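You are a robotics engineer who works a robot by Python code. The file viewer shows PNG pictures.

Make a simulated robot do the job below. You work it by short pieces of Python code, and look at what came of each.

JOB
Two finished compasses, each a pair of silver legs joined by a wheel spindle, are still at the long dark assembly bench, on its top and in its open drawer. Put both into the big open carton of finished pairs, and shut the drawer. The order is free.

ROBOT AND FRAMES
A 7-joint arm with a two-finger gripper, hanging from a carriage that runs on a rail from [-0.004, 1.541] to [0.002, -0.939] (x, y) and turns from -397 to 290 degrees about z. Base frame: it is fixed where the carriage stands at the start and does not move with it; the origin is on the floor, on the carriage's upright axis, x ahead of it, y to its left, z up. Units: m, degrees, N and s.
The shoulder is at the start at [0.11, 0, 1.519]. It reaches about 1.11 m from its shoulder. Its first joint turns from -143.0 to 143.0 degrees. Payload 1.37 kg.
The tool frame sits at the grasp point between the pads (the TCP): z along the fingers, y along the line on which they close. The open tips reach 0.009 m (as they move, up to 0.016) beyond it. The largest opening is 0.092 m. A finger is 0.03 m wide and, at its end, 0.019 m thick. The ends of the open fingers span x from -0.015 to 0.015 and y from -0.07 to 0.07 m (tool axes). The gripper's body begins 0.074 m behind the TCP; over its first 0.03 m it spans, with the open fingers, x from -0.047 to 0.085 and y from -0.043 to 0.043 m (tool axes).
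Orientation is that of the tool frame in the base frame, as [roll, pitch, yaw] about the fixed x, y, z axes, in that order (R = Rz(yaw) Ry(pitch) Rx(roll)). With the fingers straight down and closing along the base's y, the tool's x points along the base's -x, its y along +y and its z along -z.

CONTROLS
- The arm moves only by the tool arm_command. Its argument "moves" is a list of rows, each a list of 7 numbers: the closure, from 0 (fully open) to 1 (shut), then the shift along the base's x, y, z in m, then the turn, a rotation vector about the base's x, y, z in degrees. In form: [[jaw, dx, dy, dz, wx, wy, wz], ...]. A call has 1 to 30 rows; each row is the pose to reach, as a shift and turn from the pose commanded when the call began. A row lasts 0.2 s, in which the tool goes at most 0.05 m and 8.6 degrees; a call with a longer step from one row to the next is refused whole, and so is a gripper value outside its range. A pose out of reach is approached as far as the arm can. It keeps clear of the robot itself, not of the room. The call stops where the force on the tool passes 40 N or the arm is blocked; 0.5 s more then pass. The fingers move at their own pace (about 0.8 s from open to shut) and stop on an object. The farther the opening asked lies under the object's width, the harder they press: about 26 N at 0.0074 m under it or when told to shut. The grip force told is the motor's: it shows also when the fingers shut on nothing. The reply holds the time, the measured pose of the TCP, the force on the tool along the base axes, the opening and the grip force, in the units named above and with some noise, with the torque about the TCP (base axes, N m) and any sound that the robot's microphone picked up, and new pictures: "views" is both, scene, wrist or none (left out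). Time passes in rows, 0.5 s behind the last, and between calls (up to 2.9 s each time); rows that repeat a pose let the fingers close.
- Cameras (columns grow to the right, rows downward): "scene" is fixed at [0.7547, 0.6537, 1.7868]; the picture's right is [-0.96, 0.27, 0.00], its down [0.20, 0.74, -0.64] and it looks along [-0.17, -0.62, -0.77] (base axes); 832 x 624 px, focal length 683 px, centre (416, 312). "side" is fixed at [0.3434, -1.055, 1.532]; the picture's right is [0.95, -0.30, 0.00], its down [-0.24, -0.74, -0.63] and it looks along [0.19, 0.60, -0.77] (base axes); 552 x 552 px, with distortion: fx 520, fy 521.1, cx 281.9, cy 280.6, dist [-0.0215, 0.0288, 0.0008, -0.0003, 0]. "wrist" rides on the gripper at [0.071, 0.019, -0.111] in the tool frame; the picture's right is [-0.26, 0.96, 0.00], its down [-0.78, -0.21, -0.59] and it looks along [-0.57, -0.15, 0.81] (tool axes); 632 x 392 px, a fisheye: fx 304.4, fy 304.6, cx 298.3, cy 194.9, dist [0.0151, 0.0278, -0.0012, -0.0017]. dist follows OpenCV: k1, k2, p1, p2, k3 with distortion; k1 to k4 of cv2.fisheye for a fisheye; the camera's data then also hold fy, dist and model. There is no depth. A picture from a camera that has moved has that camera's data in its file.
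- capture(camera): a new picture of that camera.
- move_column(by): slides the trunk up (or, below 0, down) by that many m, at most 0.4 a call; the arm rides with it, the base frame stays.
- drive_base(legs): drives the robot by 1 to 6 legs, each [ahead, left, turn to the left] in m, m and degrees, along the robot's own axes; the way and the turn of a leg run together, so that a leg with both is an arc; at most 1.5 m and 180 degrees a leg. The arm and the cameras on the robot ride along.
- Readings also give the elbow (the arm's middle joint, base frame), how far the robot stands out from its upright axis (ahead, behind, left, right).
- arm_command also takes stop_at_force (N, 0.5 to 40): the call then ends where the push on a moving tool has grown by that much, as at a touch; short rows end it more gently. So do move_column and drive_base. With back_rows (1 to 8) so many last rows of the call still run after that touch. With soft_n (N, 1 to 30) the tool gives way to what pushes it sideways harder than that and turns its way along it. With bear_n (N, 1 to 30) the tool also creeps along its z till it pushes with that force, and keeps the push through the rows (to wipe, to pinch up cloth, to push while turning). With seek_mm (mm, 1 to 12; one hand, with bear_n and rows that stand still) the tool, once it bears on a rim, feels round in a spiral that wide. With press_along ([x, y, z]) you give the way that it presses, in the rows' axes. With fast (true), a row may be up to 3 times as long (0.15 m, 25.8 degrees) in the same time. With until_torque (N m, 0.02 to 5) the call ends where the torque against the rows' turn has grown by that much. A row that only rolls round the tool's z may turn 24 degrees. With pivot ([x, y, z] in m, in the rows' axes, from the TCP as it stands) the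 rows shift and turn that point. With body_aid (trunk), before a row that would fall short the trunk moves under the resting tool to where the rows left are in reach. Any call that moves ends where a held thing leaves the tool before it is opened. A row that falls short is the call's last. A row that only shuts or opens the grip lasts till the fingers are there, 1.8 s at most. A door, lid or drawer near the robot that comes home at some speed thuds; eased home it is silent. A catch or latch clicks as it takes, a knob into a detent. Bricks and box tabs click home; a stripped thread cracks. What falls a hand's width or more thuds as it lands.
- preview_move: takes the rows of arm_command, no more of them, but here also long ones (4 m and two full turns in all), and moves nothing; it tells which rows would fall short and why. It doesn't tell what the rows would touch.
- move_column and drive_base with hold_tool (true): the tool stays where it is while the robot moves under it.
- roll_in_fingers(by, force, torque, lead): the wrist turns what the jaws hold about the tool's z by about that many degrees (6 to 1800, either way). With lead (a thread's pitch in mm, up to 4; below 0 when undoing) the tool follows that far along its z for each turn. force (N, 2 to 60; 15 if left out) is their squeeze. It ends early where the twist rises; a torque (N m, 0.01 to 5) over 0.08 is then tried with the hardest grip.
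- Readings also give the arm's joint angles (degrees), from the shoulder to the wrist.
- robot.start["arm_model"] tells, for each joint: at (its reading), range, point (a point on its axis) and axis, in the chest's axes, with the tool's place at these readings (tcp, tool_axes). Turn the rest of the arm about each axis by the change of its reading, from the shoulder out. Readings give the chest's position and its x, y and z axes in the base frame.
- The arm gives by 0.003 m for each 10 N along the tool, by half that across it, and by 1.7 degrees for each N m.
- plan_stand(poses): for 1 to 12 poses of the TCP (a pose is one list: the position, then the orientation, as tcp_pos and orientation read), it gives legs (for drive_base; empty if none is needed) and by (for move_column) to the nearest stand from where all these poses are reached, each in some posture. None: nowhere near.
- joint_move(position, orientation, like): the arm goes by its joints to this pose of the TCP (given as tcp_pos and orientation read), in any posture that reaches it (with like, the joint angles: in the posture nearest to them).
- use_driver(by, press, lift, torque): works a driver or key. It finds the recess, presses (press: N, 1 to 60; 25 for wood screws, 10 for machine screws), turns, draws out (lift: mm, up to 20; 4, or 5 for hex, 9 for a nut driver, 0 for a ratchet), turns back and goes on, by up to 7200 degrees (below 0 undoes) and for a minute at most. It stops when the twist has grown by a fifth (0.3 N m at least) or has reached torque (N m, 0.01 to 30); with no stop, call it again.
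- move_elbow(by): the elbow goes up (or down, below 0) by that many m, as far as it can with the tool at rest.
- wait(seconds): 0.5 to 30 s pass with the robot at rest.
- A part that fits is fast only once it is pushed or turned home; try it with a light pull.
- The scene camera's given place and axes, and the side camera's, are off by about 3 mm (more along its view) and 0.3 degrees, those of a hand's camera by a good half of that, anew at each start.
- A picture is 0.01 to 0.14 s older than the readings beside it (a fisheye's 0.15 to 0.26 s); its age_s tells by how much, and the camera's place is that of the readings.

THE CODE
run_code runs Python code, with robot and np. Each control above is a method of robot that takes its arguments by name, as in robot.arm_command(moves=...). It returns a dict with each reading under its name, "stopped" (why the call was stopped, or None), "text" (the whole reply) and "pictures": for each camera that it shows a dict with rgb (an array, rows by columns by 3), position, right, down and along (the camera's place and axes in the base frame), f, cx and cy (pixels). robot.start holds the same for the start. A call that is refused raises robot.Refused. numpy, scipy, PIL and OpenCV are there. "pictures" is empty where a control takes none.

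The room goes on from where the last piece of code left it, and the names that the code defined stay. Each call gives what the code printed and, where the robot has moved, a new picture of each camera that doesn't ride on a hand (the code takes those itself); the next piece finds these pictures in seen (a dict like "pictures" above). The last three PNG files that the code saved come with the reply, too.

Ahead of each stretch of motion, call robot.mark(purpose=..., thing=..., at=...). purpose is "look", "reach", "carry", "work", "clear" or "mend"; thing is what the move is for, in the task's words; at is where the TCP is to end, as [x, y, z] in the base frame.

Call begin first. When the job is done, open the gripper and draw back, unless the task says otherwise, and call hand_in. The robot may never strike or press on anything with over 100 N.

Request:
begin()

```text
The code runs in /workdir/runs/start0.
time: 0.0
tcp_pos: [0.3905, -0.3385, 0.9742]
orientation: [-180.0, 0.0, -179.9]
ft_force: [-0.5, 0.7, 0.2]
torque: [0.01, 0.0, -0.04]
grip_width: 0.092
grip_force: 0.1
joint angles: [40.2, 7.2, 35.3, 29.7, 83.8, -39.3, -9.1]
elbow: [0.1706, -0.301, 1.1916]
trunk travel left (down, up): [-0.35, 0.231]
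robot x, y, heading: [-0.0042, -0.0007, 0.3]
stands out: [0.45, 0.14, 0.109, 0.409]
chest position: [0.0001, 0.0007, 1.4344]
chest axes: [[1.0, 0.0, 0.0], [0.0, 1.0, 0.0], [0.0, 0.0, 1.0]]
at 0 s; pictures: scene, side
```

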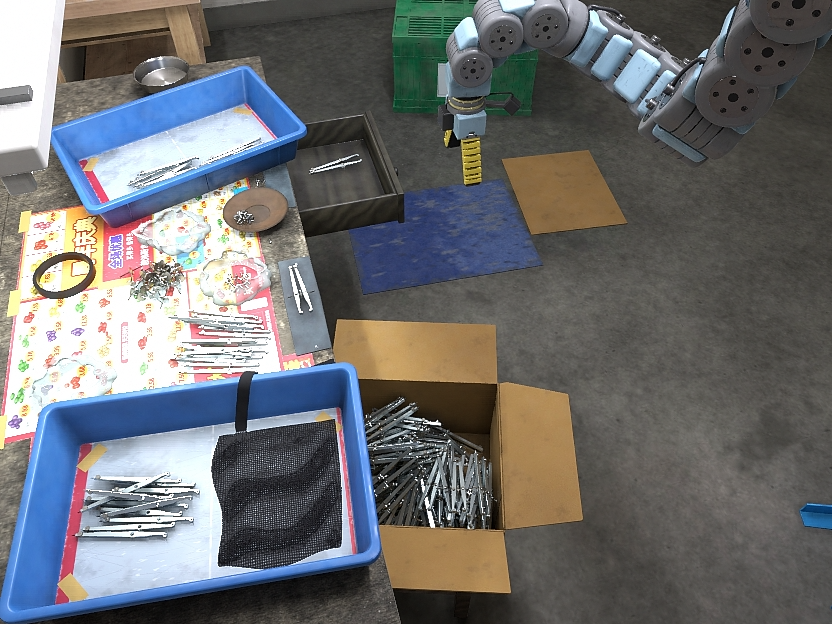

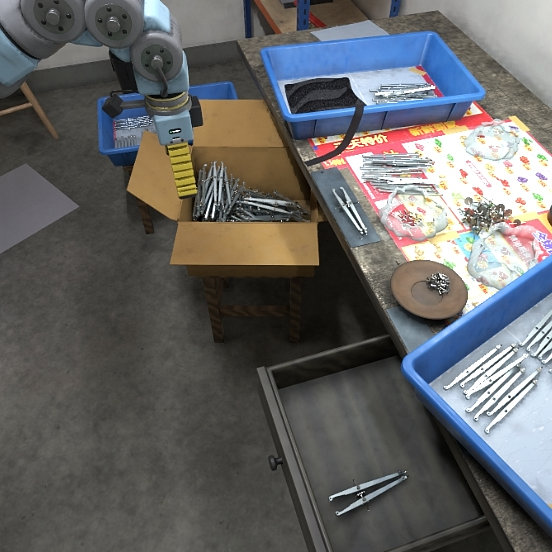

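```python
from PIL import Image
import cv2
s=robot.start
print(s.keys())
for k,v in s.items():
    if k not in('pictures','text'): print(k,v)
for k,p in s['pictures'].items():
    print(k,{a:b for a,b in p.items() if a!='rgb'})
def crop(p,box,sc,name):
    im=Image.fromarray(p['rgb']).crop(box)
    im=im.resize((int(im.width*sc),int(im.height*sc)),Image.BICUBIC); im.save(name)
P=s['pictures']
crop(P['scene'],(260,90,420,250),6,'a.png')
crop(P['side'],(240,330,500,552),4,'b.png')
w=robot.capture(camera='wrist')
print(w.keys())
Image.fromarray(w['pictures']['wrist']['rgb']).save('c.png')
print({a:b for a,b in w['pictures']['wrist'].items() if a!='rgb'})
```

```text
dict_keys(['stopped', 'text', 'time', 'tcp_pos', 'orientation', 'ft_force', 'torque', 'grip_width', 'grip_force', 'joint angles', 'elbow', 'trunk travel left (down, up)', 'robot x, y, heading', 'stands out', 'chest position', 'chest axes', 'pictures', 'arm_model'])
stopped None
time 0.0
tcp_pos [0.3905, -0.3385, 0.9742]
orientation [-180.0, 0.0, -179.9]
ft_force [-0.5, 0.7, 0.2]
torque [0.01, 0.0, -0.04]
grip_width 0.092
grip_force 0.1
joint angles [40.2, 7.2, 35.3, 29.7, 83.8, -39.3, -9.1]
elbow [0.1706, -0.301, 1.1916]
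trunk travel left (down, up) [-0.35, 0.231]
robot x, y, heading [-0.0042, -0.0007, 0.3]
stands out [0.45, 0.14, 0.109, 0.409]
chest position [0.0001, 0.0007, 1.4344]
chest axes [[1.0, 0.0, 0.0], [0.0, 1.0, 0.0], [0.0, 0.0, 1.0]]
arm_model {'at': [40.19, 7.15, 35.28, 29.73, 83.83, -39.34, -9.09], 'range': [[-141.0, 141.0], [-24.0, 37.0], [-36.0, 36.0], [-17.0, 37.0], [-164.0, 164.0], [-39.0, 39.0], [-172.0, 172.0]], 'point': [[0.11, 0.0, 0.085], [0.1294, -0.0163, -0.1337], [0.1386, -0.0757, -0.2489], [0.1688, -0.3024, -0.2406], [0.2282, -0.3119, -0.2086], [0.39, -0.3379, -0.246], [0.39, -0.3379, -0.306]], 'axis': [[0.0, 0.0, -1.0], [-1.9361, -2.2916, 0.0], [-1.4218, 1.2012, -0.7317], [-1.9133, -0.1264, 3.5104], [0.8716, -0.1393, 0.47], [-0.4746, -2.9622, 0.002], [0.0002, -0.0007, -1.0]], 'slides': [False, False, False, False, False, False, False], 'tcp': [0.39, -0.338, -0.459], 'tool_axes': [[-1.0, 0.0002, -0.0002], [0.0002, 1.0, -0.0007], [0.0002, -0.0007, -1.0]]}
scene {'position': array([0.7547, 0.6537, 1.7868]), 'right': array([-0.9635,  0.2677,  0.    ]), 'down': array([ 0.2049,  0.7376, -0.6434]), 'along': array([-0.1723, -0.6199, -0.7655]), 'f': 683.4, 'cx': 416.0, 'cy': 312.0, 'age_s': 0.051}
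wrist {'position': array([ 0.3191, -0.3194,  1.0829]), 'right': array([ 2.620e-01,  9.651e-01, -6.000e-04]), 'down': array([ 0.7799, -0.2113,  0.5892]), 'along': array([ 0.5684, -0.1548, -0.808 ]), 'f': 304.4, 'cx': 298.3, 'cy': 194.9, 'fy': 304.6, 'dist': array([ 0.0151,  0.0278, -0.0012, -0.0017]), 'model': 'fisheye', 'age_s': 0.177}
side {'position': array([ 0.3434, -1.055 ,  1.532 ]), 'right': array([ 0.9528, -0.3035,  0.    ]), 'down': array([-0.2351, -0.738 , -0.6325]), 'along': array([ 0.192 ,  0.6027, -0.7745]), 'f': 520.0, 'cx': 281.9, 'cy': 280.6, 'fy': 521.1, 'dist': array([-0.0215,  0.0288,  0.0008, -0.0003,  0.    ]), 'model': 'radial', 'age_s': 0.029}
dict_keys(['stopped', 'text', 'taken', 'pictures'])
{'position': array([ 0.3191, -0.3194,  1.0829]), 'right': array([ 2.620e-01,  9.651e-01, -6.000e-04]), 'down': array([ 0.7799, -0.2113,  0.5892]), 'along': array([ 0.5684, -0.1548, -0.808 ]), 'f': 304.4, 'cx': 298.3, 'cy': 194.9, 'fy': 304.6, 'dist': array([ 0.0151,  0.0278, -0.0012, -0.0017]), 'model': 'fisheye', 'age_s': 0.177}
at 0 s; pictures: a.png, b.png, c.png
```

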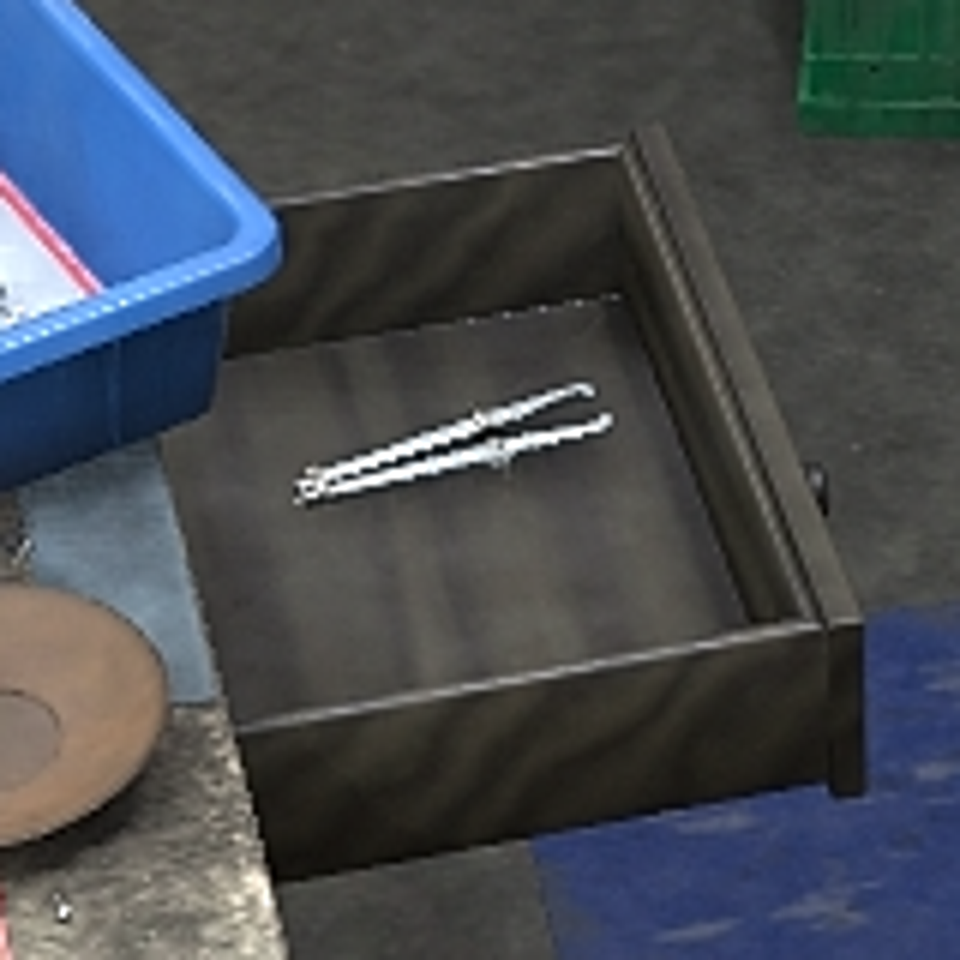

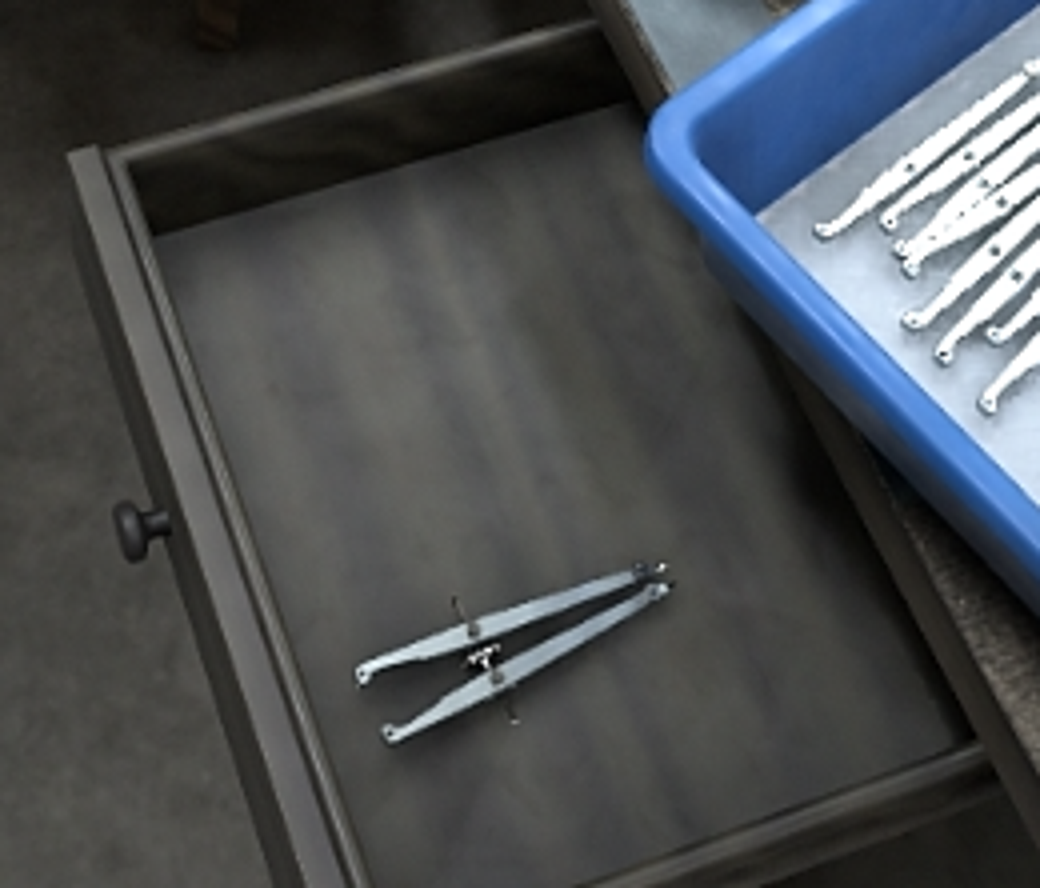

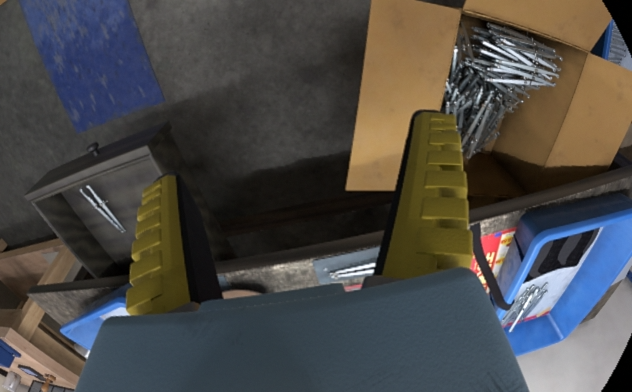

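```python
crop(P['scene'],(260,245,350,365),8,'a.png')
crop(P['side'],(300,155,400,260),8,'b.png')
crop(P['side'],(110,80,350,350),4,'c.png')
```

```text
at 0 s; pictures: a.png, b.png, c.png
```

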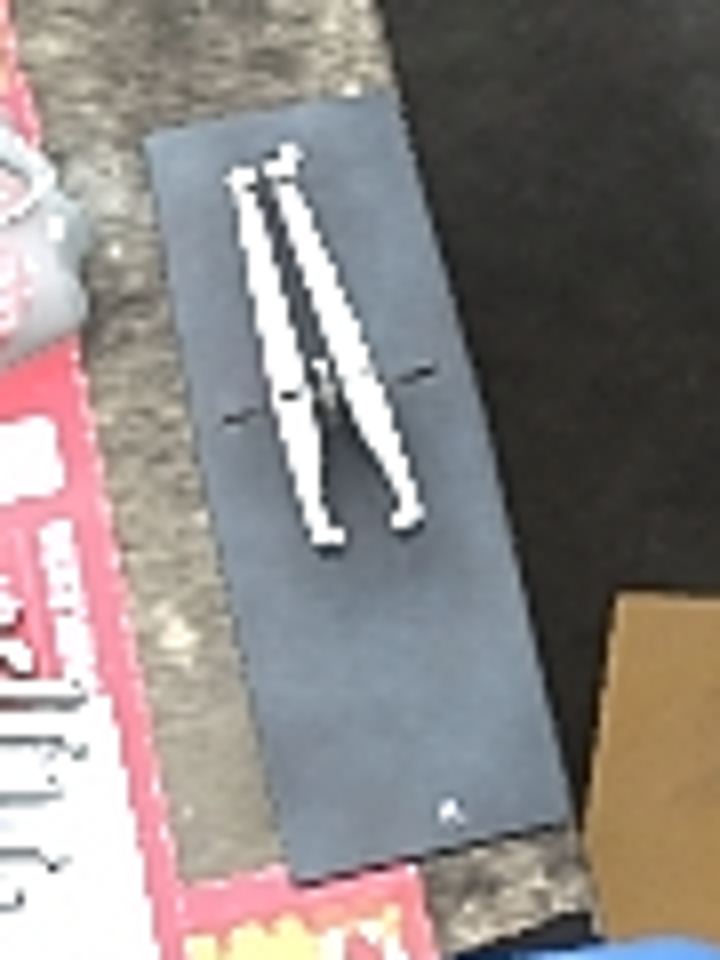

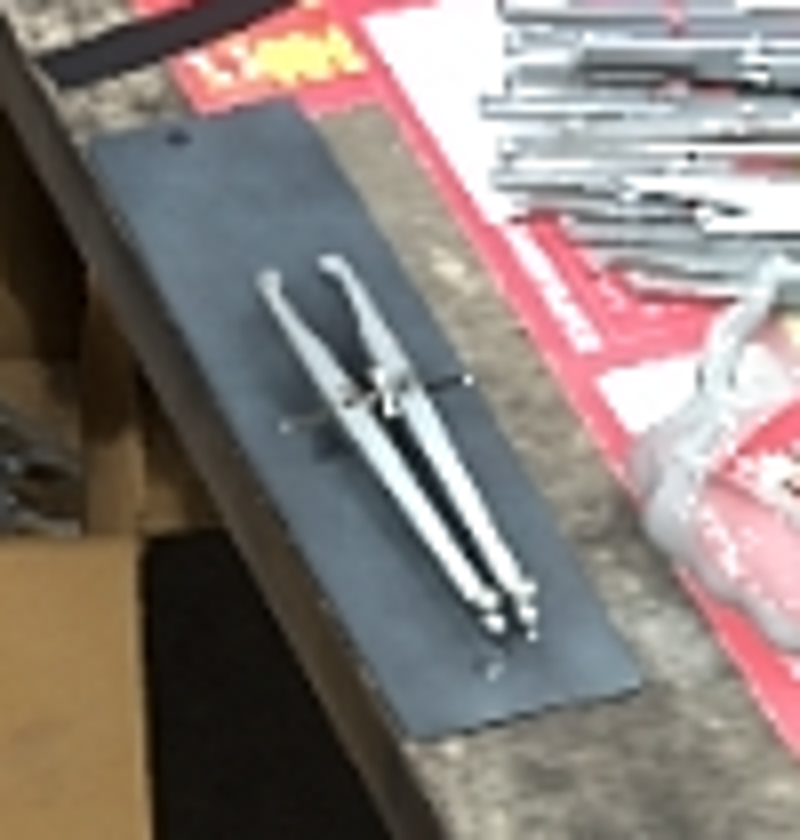

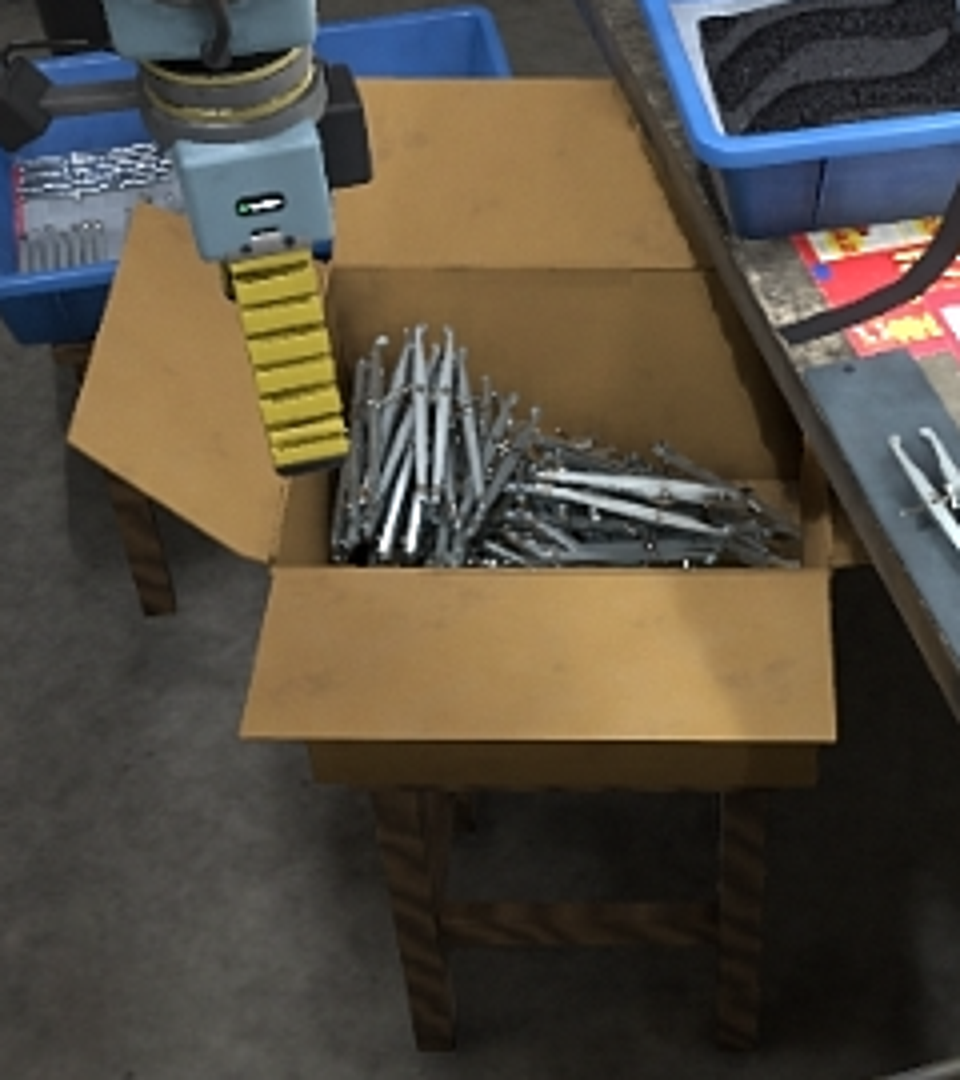

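```python
from scipy.spatial.transform import Rotation as Rot
np.set_printoptions(precision=4,suppress=True)
def ray(p,uv):
    K=np.array([[p['f'],0,p['cx']],[0,p.get('fy',p['f']),p['cy']],[0,0,1.]])
    a=np.array([[uv]],float)
    if p.get('model')=='fisheye': n=cv2.fisheye.undistortPoints(a,K,np.array(p['dist'],float))[0,0]
    elif 'dist' in p: n=cv2.undistortPoints(a,K,np.array(p['dist'],float))[0,0]
    else: n=((uv[0]-p['cx'])/p['f'],(uv[1]-p['cy'])/p['f'])
    d=n[0]*np.array(p['right'])+n[1]*np.array(p['down'])+np.array(p['along'])
    return np.array(p['position']),d/np.linalg.norm(d)
def proj(p,X):
    X=np.atleast_2d(X)-p['position']
    c=np.stack([X@p['right'],X@p['down'],X@p['along']],1)
    K=np.array([[p['f'],0,p['cx']],[0,p.get('fy',p['f']),p['cy']],[0,0,1.]])
    if p.get('model')=='fisheye': return cv2.fisheye.projectPoints(c[None],np.zeros(3),np.zeros(3),K,np.array(p['dist'],float))[0].reshape(-1,2)
    return cv2.projectPoints(c,np.zeros(3),np.zeros(3),K,np.array(p.get('dist',np.zeros(5)),float))[0].reshape(-1,2)
def tri(*obs):
    A=np.zeros((3,3));b=np.zeros(3);rs=[]
    for p,uv in obs:
        o,d=ray(p,uv);M=np.eye(3)-np.outer(d,d);A+=M;b+=M@o;rs.append((o,M))
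    X=np.linalg.solve(A,b)
    return X,[round(float(np.linalg.norm(M@(X-o))),4) for o,M in rs]
def onz(p,uv,z):
    o,d=ray(p,uv);return o+d*(z-o[2])/d[2]
def uc(box,sc,x,y): return (box[0]+(x+.5)/sc-.5,box[1]+(y+.5)/sc-.5)
S,D,W0=P['scene'],P['side'],w['pictures']['wrist']
sa=lambda x,y:(S,uc((260,245),8,x,y)); da=lambda x,y:(D,uc((300,155),8,x,y))
sb=lambda x,y:(S,uc((260,90),6,x,y)); db=lambda x,y:(D,uc((240,330),4,x,y))
dc=lambda x,y:(D,uc((110,80),4,x,y))
for n,o in dict(
 A_tip1=(sa(407,519),da(268,280)),A_tip2=(sa(327,537),da(333,264)),A_head1=(sa(285,160),da(492,615)),A_head2=(sa(240,178),da(527,607)),A_wheel=(sa(327,388),da(385,397)),
 A_sp1=(sa(436,371),da(285,427)),A_sp2=(sa(222,421),da(470,380)),
 mat1=(sa(146,135),da(643,686)),mat2=(sa(396,92),da(415,740)),mat3=(sa(567,820),da(88,146)),mat4=(sa(295,884),da(292,97)),
 B_tip1=(sb(606,421),db(363,675)),B_tip2=(sb(587,388),db(390,735)),B_head1=(sb(310,493),db(650,572)),B_head2=(sb(312,475),db(660,592)),B_n1=(sb(497,452),db(474,630)),B_n2=(sb(482,422),db(497,679)),
 front_top_L=(sb(864,620),db(68,153)),front_top_Lin=(sb(830,624),db(98,147)),side_top=(sb(812,622),db(113,155)),knob=(sb(820,485),db(128,531)),
 cart_fl1=((S,(336,319.5)),dc(836,742)),cart_fl2=((S,(495.5,324.5)),dc(240,738)),cart_c1=((S,(498,383)),dc(273,567)),cart_c2=((S,(503,529)),dc(330,267)),cart_f3=((S,(568,394)),dc(68,440)),cart_f4=((S,(582,520)),dc(135,205)),
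 ).items(): print(n,*tri(*o))
```

```text
A_tip1 [ 0.7227 -0.2394  0.7607] [0.0006, 0.0006]
A_tip2 [ 0.7425 -0.2388  0.7608] [0.0006, 0.0006]
A_head1 [ 0.7326 -0.3747  0.7555] [0.0012, 0.0012]
A_head2 [ 0.7443 -0.373   0.7535] [0.0005, 0.0005]
A_wheel [ 0.7358 -0.2909  0.7577] [0.0019, 0.0019]
A_sp1 [ 0.7074 -0.2912  0.7551] [0.0011, 0.0011]
A_sp2 [ 0.7625 -0.2891  0.7551] [0.0015, 0.0015]
mat1 [ 0.7656 -0.4024  0.7463] [0.0002, 0.0002]
mat2 [ 0.7003 -0.4017  0.7458] [0.0016, 0.0016]
mat3 [ 0.7017 -0.1504  0.7442] [0.0008, 0.0008]
mat4 [ 0.7671 -0.1483  0.7449] [0.0006, 0.0006]
B_tip1 [ 0.4986 -0.828   0.6433] [0.001, 0.001]
B_tip2 [ 0.5012 -0.8533  0.6434] [0.0004, 0.0004]
B_head1 [ 0.6335 -0.8237  0.6347] [0.0001, 0.0001]
B_head2 [ 0.6318 -0.8332  0.6374] [0.0013, 0.0013]
B_n1 [ 0.5498 -0.8242  0.6396] [0.0013, 0.0013]
B_n2 [ 0.5515 -0.8457  0.6405] [0.0007, 0.0007]
front_top_L [ 0.4414 -0.5918  0.7068] [0.0016, 0.0016]
front_top_Lin [ 0.4552 -0.593   0.7069] [0.0016, 0.0016]
side_top [ 0.4611 -0.5981  0.7051] [0.0013, 0.0013]
knob [ 0.4218 -0.7451  0.6541] [0.002, 0.002]
cart_fl1 [ 0.6673 -0.3224  0.6141] [0.0005, 0.0005]
cart_fl2 [ 0.3337 -0.2136  0.6151] [0.002, 0.002]
cart_c1 [ 0.3786 -0.0707  0.6075] [0.0016, 0.0016]
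cart_c2 [0.4757 0.2257 0.6067] [0.0008, 0.0008]
cart_f3 [0.2736 0.024  0.6623] [0.0018, 0.0018]
cart_f4 [0.3512 0.2662 0.6593] [0.0001, 0.0001]
at 0 s; pictures: none, as the robot has not moved
```

```python
print('tray corner',tri(sb(280,240),db(647,150)))
for uv in [(402,368),(430,405),(480,458),(551,532)]: print('tray edge',onz(D,uv,0.83))
print('drawer far top',onz(*sb(622,148),0.705),onz(*sb(285,205),0.705),onz(*sb(660,125),0.707),onz(*db(975,745),0.705),onz(*db(600,886),0.705))
print('drawer near top',onz(*sb(240,730),0.705),onz(*db(595,25),0.705))
for z in (0.62,0.625,0.63,0.635): print(z,onz(*sb(620,296),z),onz(*db(155,238),z),onz(*db(630,103),z))
print('bench edge',onz(*sb(240,730),0.743),onz(*sb(160,440),0.743),onz(S,(398,622),0.743))
cur=np.array(s['tcp_pos'])
A=[0.737,-0.313,0.763];B=[0.573,-0.833,0.646];C=[0.55,0.03,0.60]
for n,ps in dict(A90=[A+[180,0,90]],Am90=[A+[180,0,-90]],B=[B+[180,0,-175]],C=[C+[180,0,180]],C90=[C+[180,0,90]],Cm90=[C+[180,0,-90]],AC=[A+[180,0,90],C+[180,0,90]],ABC=[A+[180,0,90],C+[180,0,90],B+[180,0,-175]]).items():
    r=robot.plan_stand(poses=ps);print(n,r if r is None else r['text'])
crop(S,(420,0,560,200),5,'a.png')
crop(S,(330,300,600,600),3.5,'b.png')
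crop(W0,(340,0,632,220),3.5,'c.png')
```

```text
tray corner (array([ 0.639 , -0.7287,  0.8323]), [0.0005, 0.0005])
tray edge [ 0.6407 -0.7293  0.83  ]
tray edge [ 0.6526 -0.7975  0.83  ]
tray edge [ 0.6808 -0.8886  0.83  ]
tray edge [ 0.7158 -0.9976  0.83  ]
drawer far top [ 0.4611 -0.941   0.705 ] [ 0.6164 -0.9384  0.705 ] [ 0.4409 -0.9511  0.707 ] [ 0.699  -0.9377  0.705 ] [ 0.544  -0.9385  0.705 ]
drawer near top [ 0.6928 -0.5952  0.705 ] [ 0.6995 -0.6009  0.705 ]
0.62 [ 0.4655 -0.9487  0.62  ] [ 0.4808 -0.6012  0.62  ] [ 0.733  -0.6025  0.62  ]
0.625 [ 0.4667 -0.9418  0.625 ] [ 0.4801 -0.6036  0.625 ] [ 0.7308 -0.605   0.625 ]
0.63 [ 0.468 -0.935  0.63 ] [ 0.4793 -0.6061  0.63  ] [ 0.7287 -0.6074  0.63  ]
0.635 [ 0.4692 -0.9281  0.635 ] [ 0.4786 -0.6086  0.635 ] [ 0.7266 -0.6099  0.635 ]
bench edge [ 0.695  -0.5513  0.743 ] [ 0.6978 -0.7349  0.743 ] [0.7014 0.3651 0.743 ]
A90 legs: [[0.0002, -0.0727, 0.0]]
by: -0.3
Am90 legs: [[0.0002, -0.0727, 0.0]]
by: -0.3
B legs: [[0.0011, -0.4477, 0.0]]
by: -0.3
C legs: []
by: -0.2
C90 legs: []
by: -0.2
Cm90 legs: []
by: -0.2
AC legs: [[0.0002, -0.0727, 0.0]]
by: -0.3
ABC legs: [[0.0009, -0.3727, 0.0]]
by: -0.3
at 0 s; pictures: scene, side, a.png, b.png, c.png
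```

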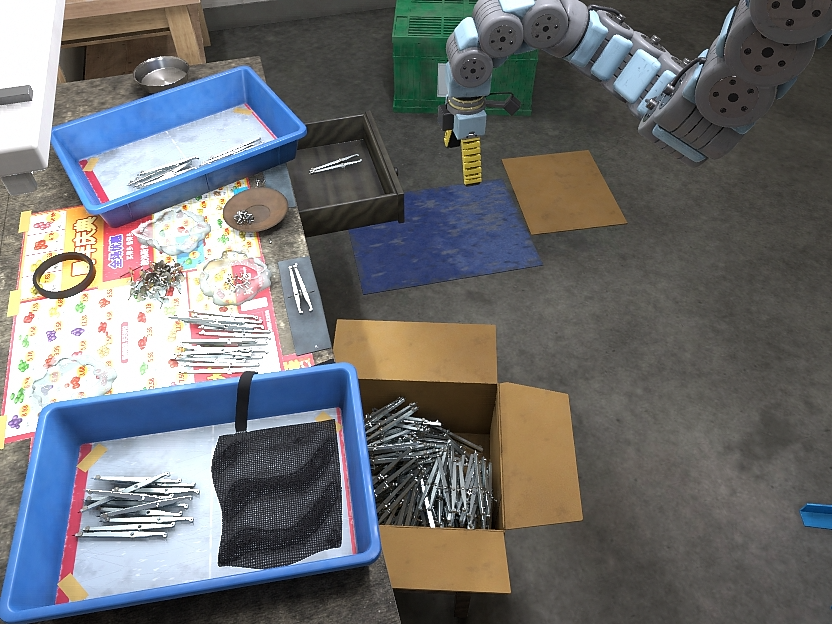

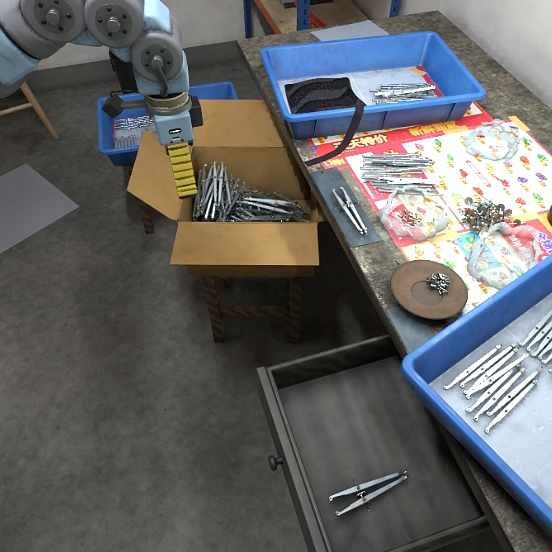

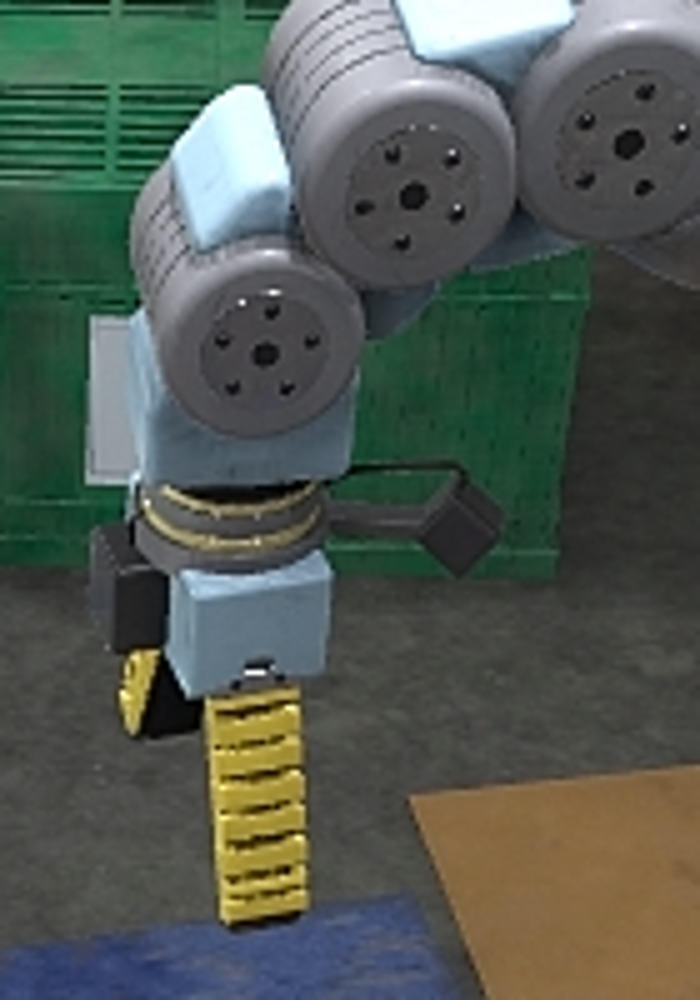

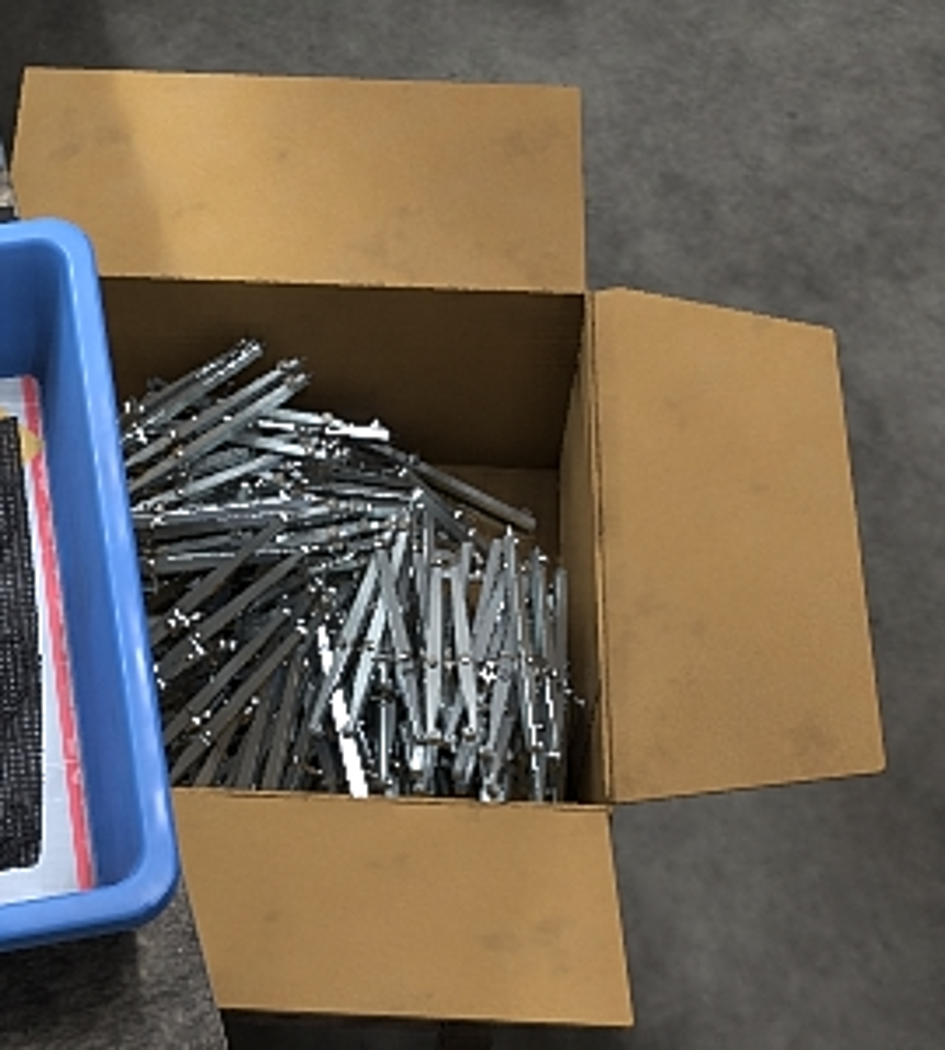

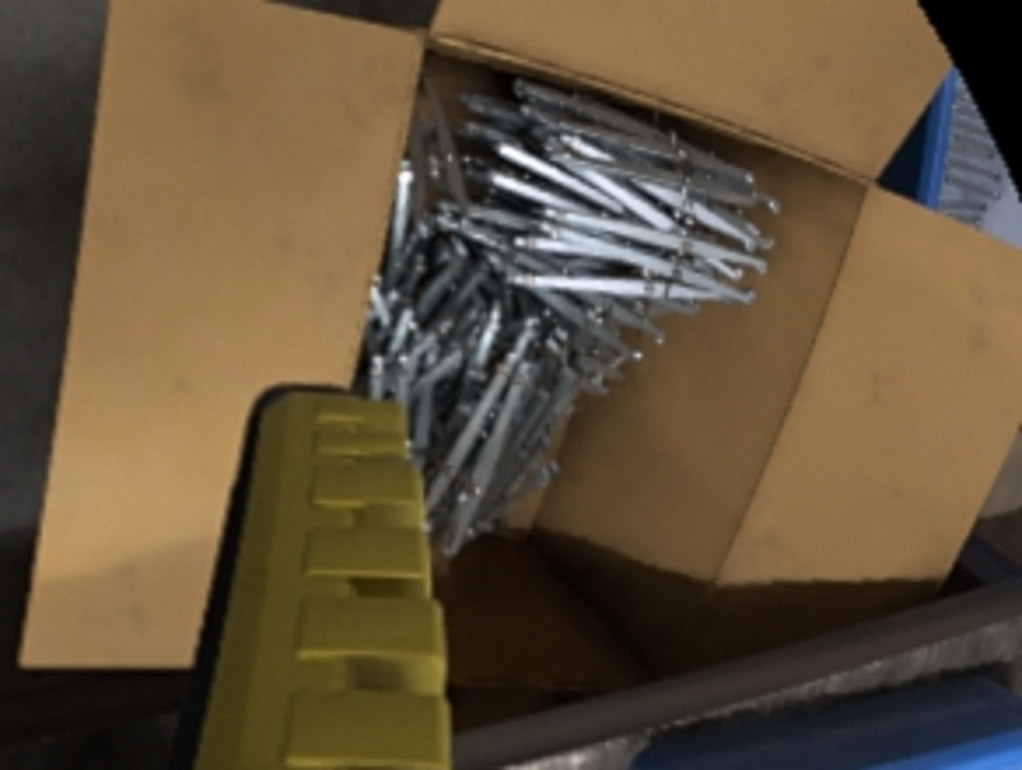

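```python
sc_=lambda x,y:(S,uc((330,300),3.5,x,y)); wc=lambda x,y:(W0,uc((340,0),3.5,x,y))
print('check c1',tri(wc(428,35),dc(273,567),sc_(588,293)),tri(wc(872,181),dc(330,267),sc_(608,806)))
for z in (0.36,0.38,0.40,0.42,0.44): print(onz(*sc_(558,468),z))
print(tri(wc(770,243),dc(420,328)),tri(wc(752,297),dc(450,333)),tri(wc(775,205),dc(383,340)))
print(tri(wc(518,88),sc_(562,570)),tri(wc(522,108),sc_(540,552)),tri(wc(515,281),sc_(385,552)),tri(wc(403,168),sc_(385,432)))
print(tri(wc(530,325),dc(535,472)),tri(wc(450,550),dc(790,560)),tri(wc(555,467),dc(660,447)))
print('tray2 corners',tri((S,(354,366)),(D,(287,119))),tri((S,(379,555)),(D,(262,50))))
crop(D,(180,150,320,230),7,'a.png')
crop(S,(360,390,510,535),7,'b.png')
crop(W0,(435,10,575,170),7,'c.png')
```

```text
check c1 (array([ 0.3778, -0.0702,  0.6066]), [0.0023, 0.0024, 0.0002]) (array([0.4736, 0.2274, 0.6044]), [0.0039, 0.0031, 0.001])
[ 0.3672 -0.0928  0.36  ]
[ 0.3726 -0.0823  0.38  ]
[ 0.3781 -0.0719  0.4   ]
[ 0.3835 -0.0614  0.42  ]
[ 0.3889 -0.051   0.44  ]
(array([0.532 , 0.2211, 0.5348]), [0.0064, 0.0064]) (array([0.5502, 0.1779, 0.5629]), [0.0016, 0.0016]) (array([0.5045, 0.2195, 0.5348]), [0.0032, 0.0032])
(array([0.4246, 0.0445, 0.4964]), [0.0004, 0.0004]) (array([0.4353, 0.0371, 0.5104]), [0.002, 0.002]) (array([0.5298, 0.0199, 0.5277]), [0.0014, 0.0014]) (array([ 0.4809, -0.0538,  0.515 ]), [0.024, 0.024])
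(array([0.568 , 0.0325, 0.5363]), [0.0113, 0.0113]) (array([0.7742, 0.0281, 0.4176]), [0.0094, 0.0094]) (array([0.6787, 0.0731, 0.5043]), [0.003, 0.003])
tray2 corners (array([ 0.6766, -0.0385,  0.8238]), [0.0031, 0.0031]) (array([0.7121, 0.2934, 0.8262]), [0.0032, 0.0032])
at 0 s; pictures: a.png, b.png, c.png
```

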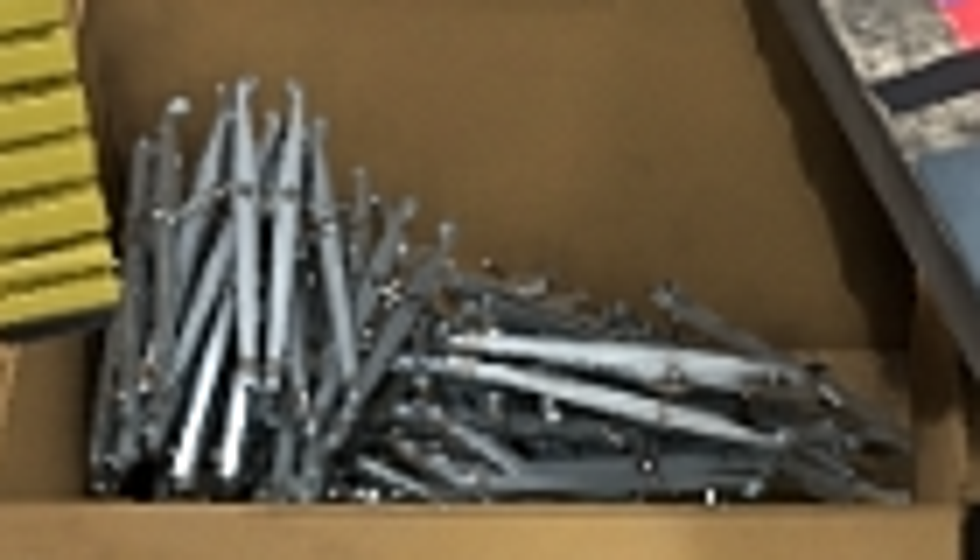

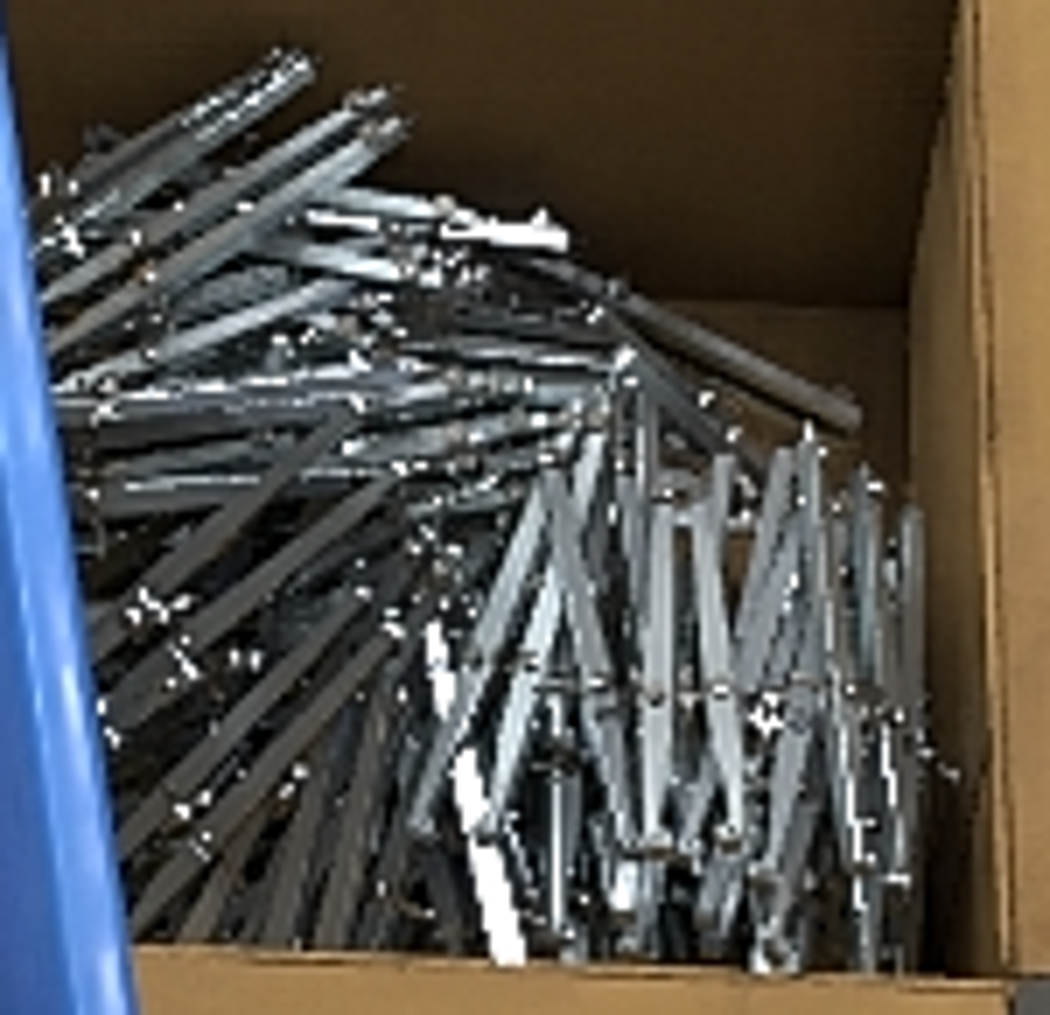

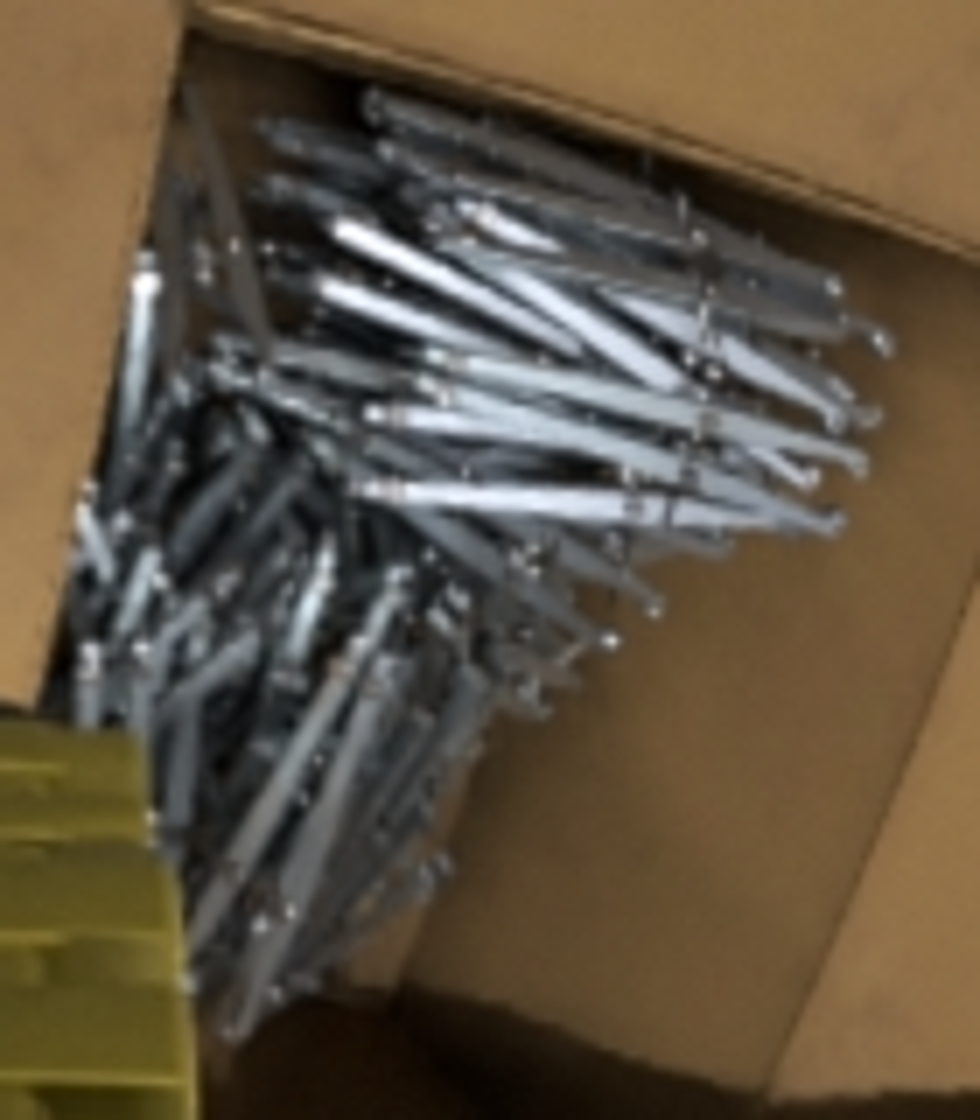

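```python
from scipy.optimize import least_squares
am=s['arm_model'];q0=np.array(am['at']);rng=np.array(am['range'])
def fk(q):
    R=np.eye(3);t=np.zeros(3);pts=[]
    for i in range(7):
        p=np.array(am['point'][i]);Ri=Rot.from_rotvec(np.array(am['axis'][i])*np.radians(q[i]-q0[i])).as_matrix()
        pts.append(R@p+t)
        t=R@(p-Ri@p)+t;R=R@Ri
    return R@np.array(am['tcp'])+t,R@np.array(am['tool_axes']).T,np.array(pts)
def Rof(o): return Rot.from_euler('xyz',o,degrees=True)
def ik(p,R,qi):
    mid=rng.mean(1);h=(rng[:,1]-rng[:,0])/2
    def f(q):
        a,Ra,_=fk(q);return np.r_[(a-p)*100,Rot.from_matrix(Ra@R.T).as_rotvec()*30,0.1*((q-mid)/h)**3]
    r=least_squares(f,np.clip(qi,rng[:,0]+.01,rng[:,1]-.01),bounds=(rng[:,0],rng[:,1]))
    return r.x,np.linalg.norm(r.fun[:6])
tg=dict(Apre=([0.737,-0.313,0.85],90),A=(A,90),Cpre=([0.52,0.03,0.72],160),C=([0.52,0.03,0.54],160),Bpre=([0.56,-0.833,0.80],185),B=(B,185),K0=([0.38,-0.77,0.66],180),K1=([0.69,-0.77,0.66],180))
for y,dz in [(0,-0.1),(0,-0.15),(0,-0.2),(0,-0.3),(-0.37,-0.3),(-0.3,-0.3)]:
    print('stand',y,dz)
    for n,(p,yaw) in tg.items():
        ch=np.array([0,y,1.4344+dz])
        q,e=ik(np.array(p)-ch,Rof([180,0,yaw]).as_matrix(),q0)
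        print('  ',n,np.round(q),round(e,2),np.round(fk(q)[2][3]+ch,2))
for tgt in ([0.737,-0.313,0.90],[0.737,-0.313,0.85],[0.66,-0.32,0.93]):
    print(robot.preview_move(moves=[[0.3,*(np.array(tgt)-cur),0,0,-90]])['text'])
```

```text
stand 0 -0.1
   Apre [ 14.  16.   8.  14.  10. -32.  67.] 10.98 [ 0.42 -0.17  1.13]
   A [ 14.  13.   8.  14.  11. -29.  67.] 13.07 [ 0.41 -0.16  1.09]
   Cpre [-18.   1.  27.  28.  57. -35.  58.] 0.0 [ 0.35 -0.1   0.99]
   C [-19.   3.   6.  14.  13. -22.  31.] 3.19 [0.35 0.   0.95]
   Bpre [ 49.  15.   8.  14.   8. -25. -63.] 32.63 [ 0.27 -0.31  1.12]
   B [ 48.  12.   8.  15.   9. -22. -60.] 37.79 [ 0.26 -0.29  1.07]
   K0 [ 58.  11.   8.  14.  10. -24. -65.] 25.95 [ 0.21 -0.31  1.06]
   K1 [ 40.  12.   8.  15.   9. -22. -48.] 38.2 [ 0.3  -0.27  1.07]
stand 0 -0.15
   Apre [ 14.  17.   8.  14.   9. -33.  66.] 10.22 [ 0.42 -0.17  1.11]
   A [ 14.  15.   8.  14.  10. -30.  67.] 11.75 [ 0.42 -0.16  1.06]
   Cpre [-14.   2.  29.  30.  66. -37.  63.] 0.0 [ 0.36 -0.12  0.96]
   C [-19.   6.   7.  12.  15. -22.  28.] 0.0 [0.39 0.01 0.93]
   Bpre [ 49.  16.   8.  14.   8. -26. -63.] 31.63 [ 0.27 -0.31  1.09]
   B [ 48.  13.   8.  14.   9. -23. -61.] 36.04 [ 0.27 -0.3   1.03]
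   K0 [ 58.  13.   8.  14.  10. -25. -66.] 24.13 [ 0.21 -0.32  1.03]
   K1 [ 40.  13.   8.  14.   9. -23. -48.] 36.52 [ 0.31 -0.28  1.04]
stand 0 -0.2
   Apre [ 14.  19.   8.  14.   9. -35.  66.] 9.78 [ 0.43 -0.17  1.08]
   A [ 14.  16.   8.  14.  10. -32.  67.] 10.75 [ 0.42 -0.17  1.04]
   Cpre [-11.   4.  31.  32.  75. -39.  68.] 0.0 [ 0.37 -0.14  0.94]
   C [-26.  -0.  22.  23.  45. -30.  47.] 0.0 [ 0.34 -0.06  0.86]
   Bpre [ 49.  17.   8.  14.   8. -27. -63.] 30.9 [ 0.27 -0.32  1.06]
   B [ 48.  14.   8.  14.   9. -24. -61.] 34.52 [ 0.27 -0.3   1.  ]
   K0 [ 58.  14.   8.  14.  10. -26. -66.] 22.58 [ 0.21 -0.33  1.  ]
   K1 [ 40.  14.   8.  14.   8. -24. -49.] 35.09 [ 0.31 -0.28  1.01]
stand 0 -0.3
   Apre [ 14.  22.   8.  14.   7. -38.  65.] 9.88 [ 0.43 -0.17  1.03]
   A [ 14.  19.   8.  14.   9. -35.  66.] 9.72 [ 0.43 -0.17  0.99]
   Cpre [ -7.   9.  36.  33.  96. -39.  74.] 2.36 [ 0.38 -0.16  0.92]
   C [-17.   1.  28.  29.  61. -36.  60.] 0.0 [ 0.35 -0.11  0.8 ]
   Bpre [ 49.  20.   8.  14.   7. -29. -64.] 30.2 [ 0.28 -0.32  1.  ]
   B [ 48.  16.   8.  14.   8. -26. -62.] 32.24 [ 0.27 -0.31  0.94]
   K0 [ 58.  16.   8.  14.   9. -29. -67.] 20.35 [ 0.22 -0.34  0.94]
   K1 [ 41.  17.   8.  14.   8. -26. -49.] 32.95 [ 0.32 -0.29  0.94]
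stand -0.37 -0.3
   Apre [-18.  23.   8.  13.   7. -39.  97.] 4.15 [ 0.46 -0.34  1.05]
   A [-17.  19.   8.  14.   9. -37.  98.] 3.9 [ 0.47 -0.35  0.99]
   Cpre [-57.  20.   8.  10.   8. -34.  65.] 0.0 [ 0.37 -0.12  1.  ]
   C [-56.  12.   8.  14.  12. -30.  68.] 3.74 [ 0.35 -0.15  0.86]
   Bpre [ 33.  21.   8.  14.   8. -38. -49.] 5.17 [ 0.35 -0.63  1.01]
   B [ 33.  16.   8.  14.  10. -33. -47.] 7.31 [ 0.35 -0.63  0.93]
   K0 [ 40.   7.  33.  26.  71. -39. -26.] 0.0 [ 0.18 -0.67  0.88]
   K1 [ 22.  16.   8.  14.  10. -32. -31.] 11.11 [ 0.39 -0.58  0.94]
stand -0.3 -0.3
   Apre [-12.  23.   8.  13.   7. -39.  90.] 3.96 [ 0.46 -0.31  1.05]
   A [-11.  19.   8.  14.   9. -37.  91.] 3.7 [ 0.47 -0.32  0.99]
   Cpre [-66.  10.  36.  20.  67. -39.  74.] 0.75 [ 0.39 -0.15  0.94]
   C [-51.  11.   8.  14.  13. -31.  63.] 0.2 [ 0.37 -0.11  0.86]
   Bpre [ 37.  20.   8.  14.   8. -36. -53.] 9.41 [ 0.34 -0.58  1.01]
   B [ 37.  16.   8.  14.  10. -31. -51.] 11.48 [ 0.33 -0.57  0.93]
   K0 [ 36.  11.  27.  19.  48. -38. -49.] 0.0 [ 0.23 -0.6   0.9 ]
   K1 [ 27.  16.   8.  14.  10. -31. -36.] 14.57 [ 0.38 -0.53  0.94]
would fall short: row 1 (row 1: the arm can't take that pose from this posture; short by 0.007 m and 2.0 degrees; the last pose is in reach with the trunk moved by -0.05 m; with body_aid the robot looks for a place from which the rows are in reach)
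would fall short: row 1 (row 1: the arm can't take that pose from this posture; short by 0.028 m and 7.0 degrees; the last pose is in reach with the trunk moved by -0.1 m; with body_aid the robot looks for a place from which the rows are in reach)
every row is in reach
at 0 s; pictures: scene, side
```

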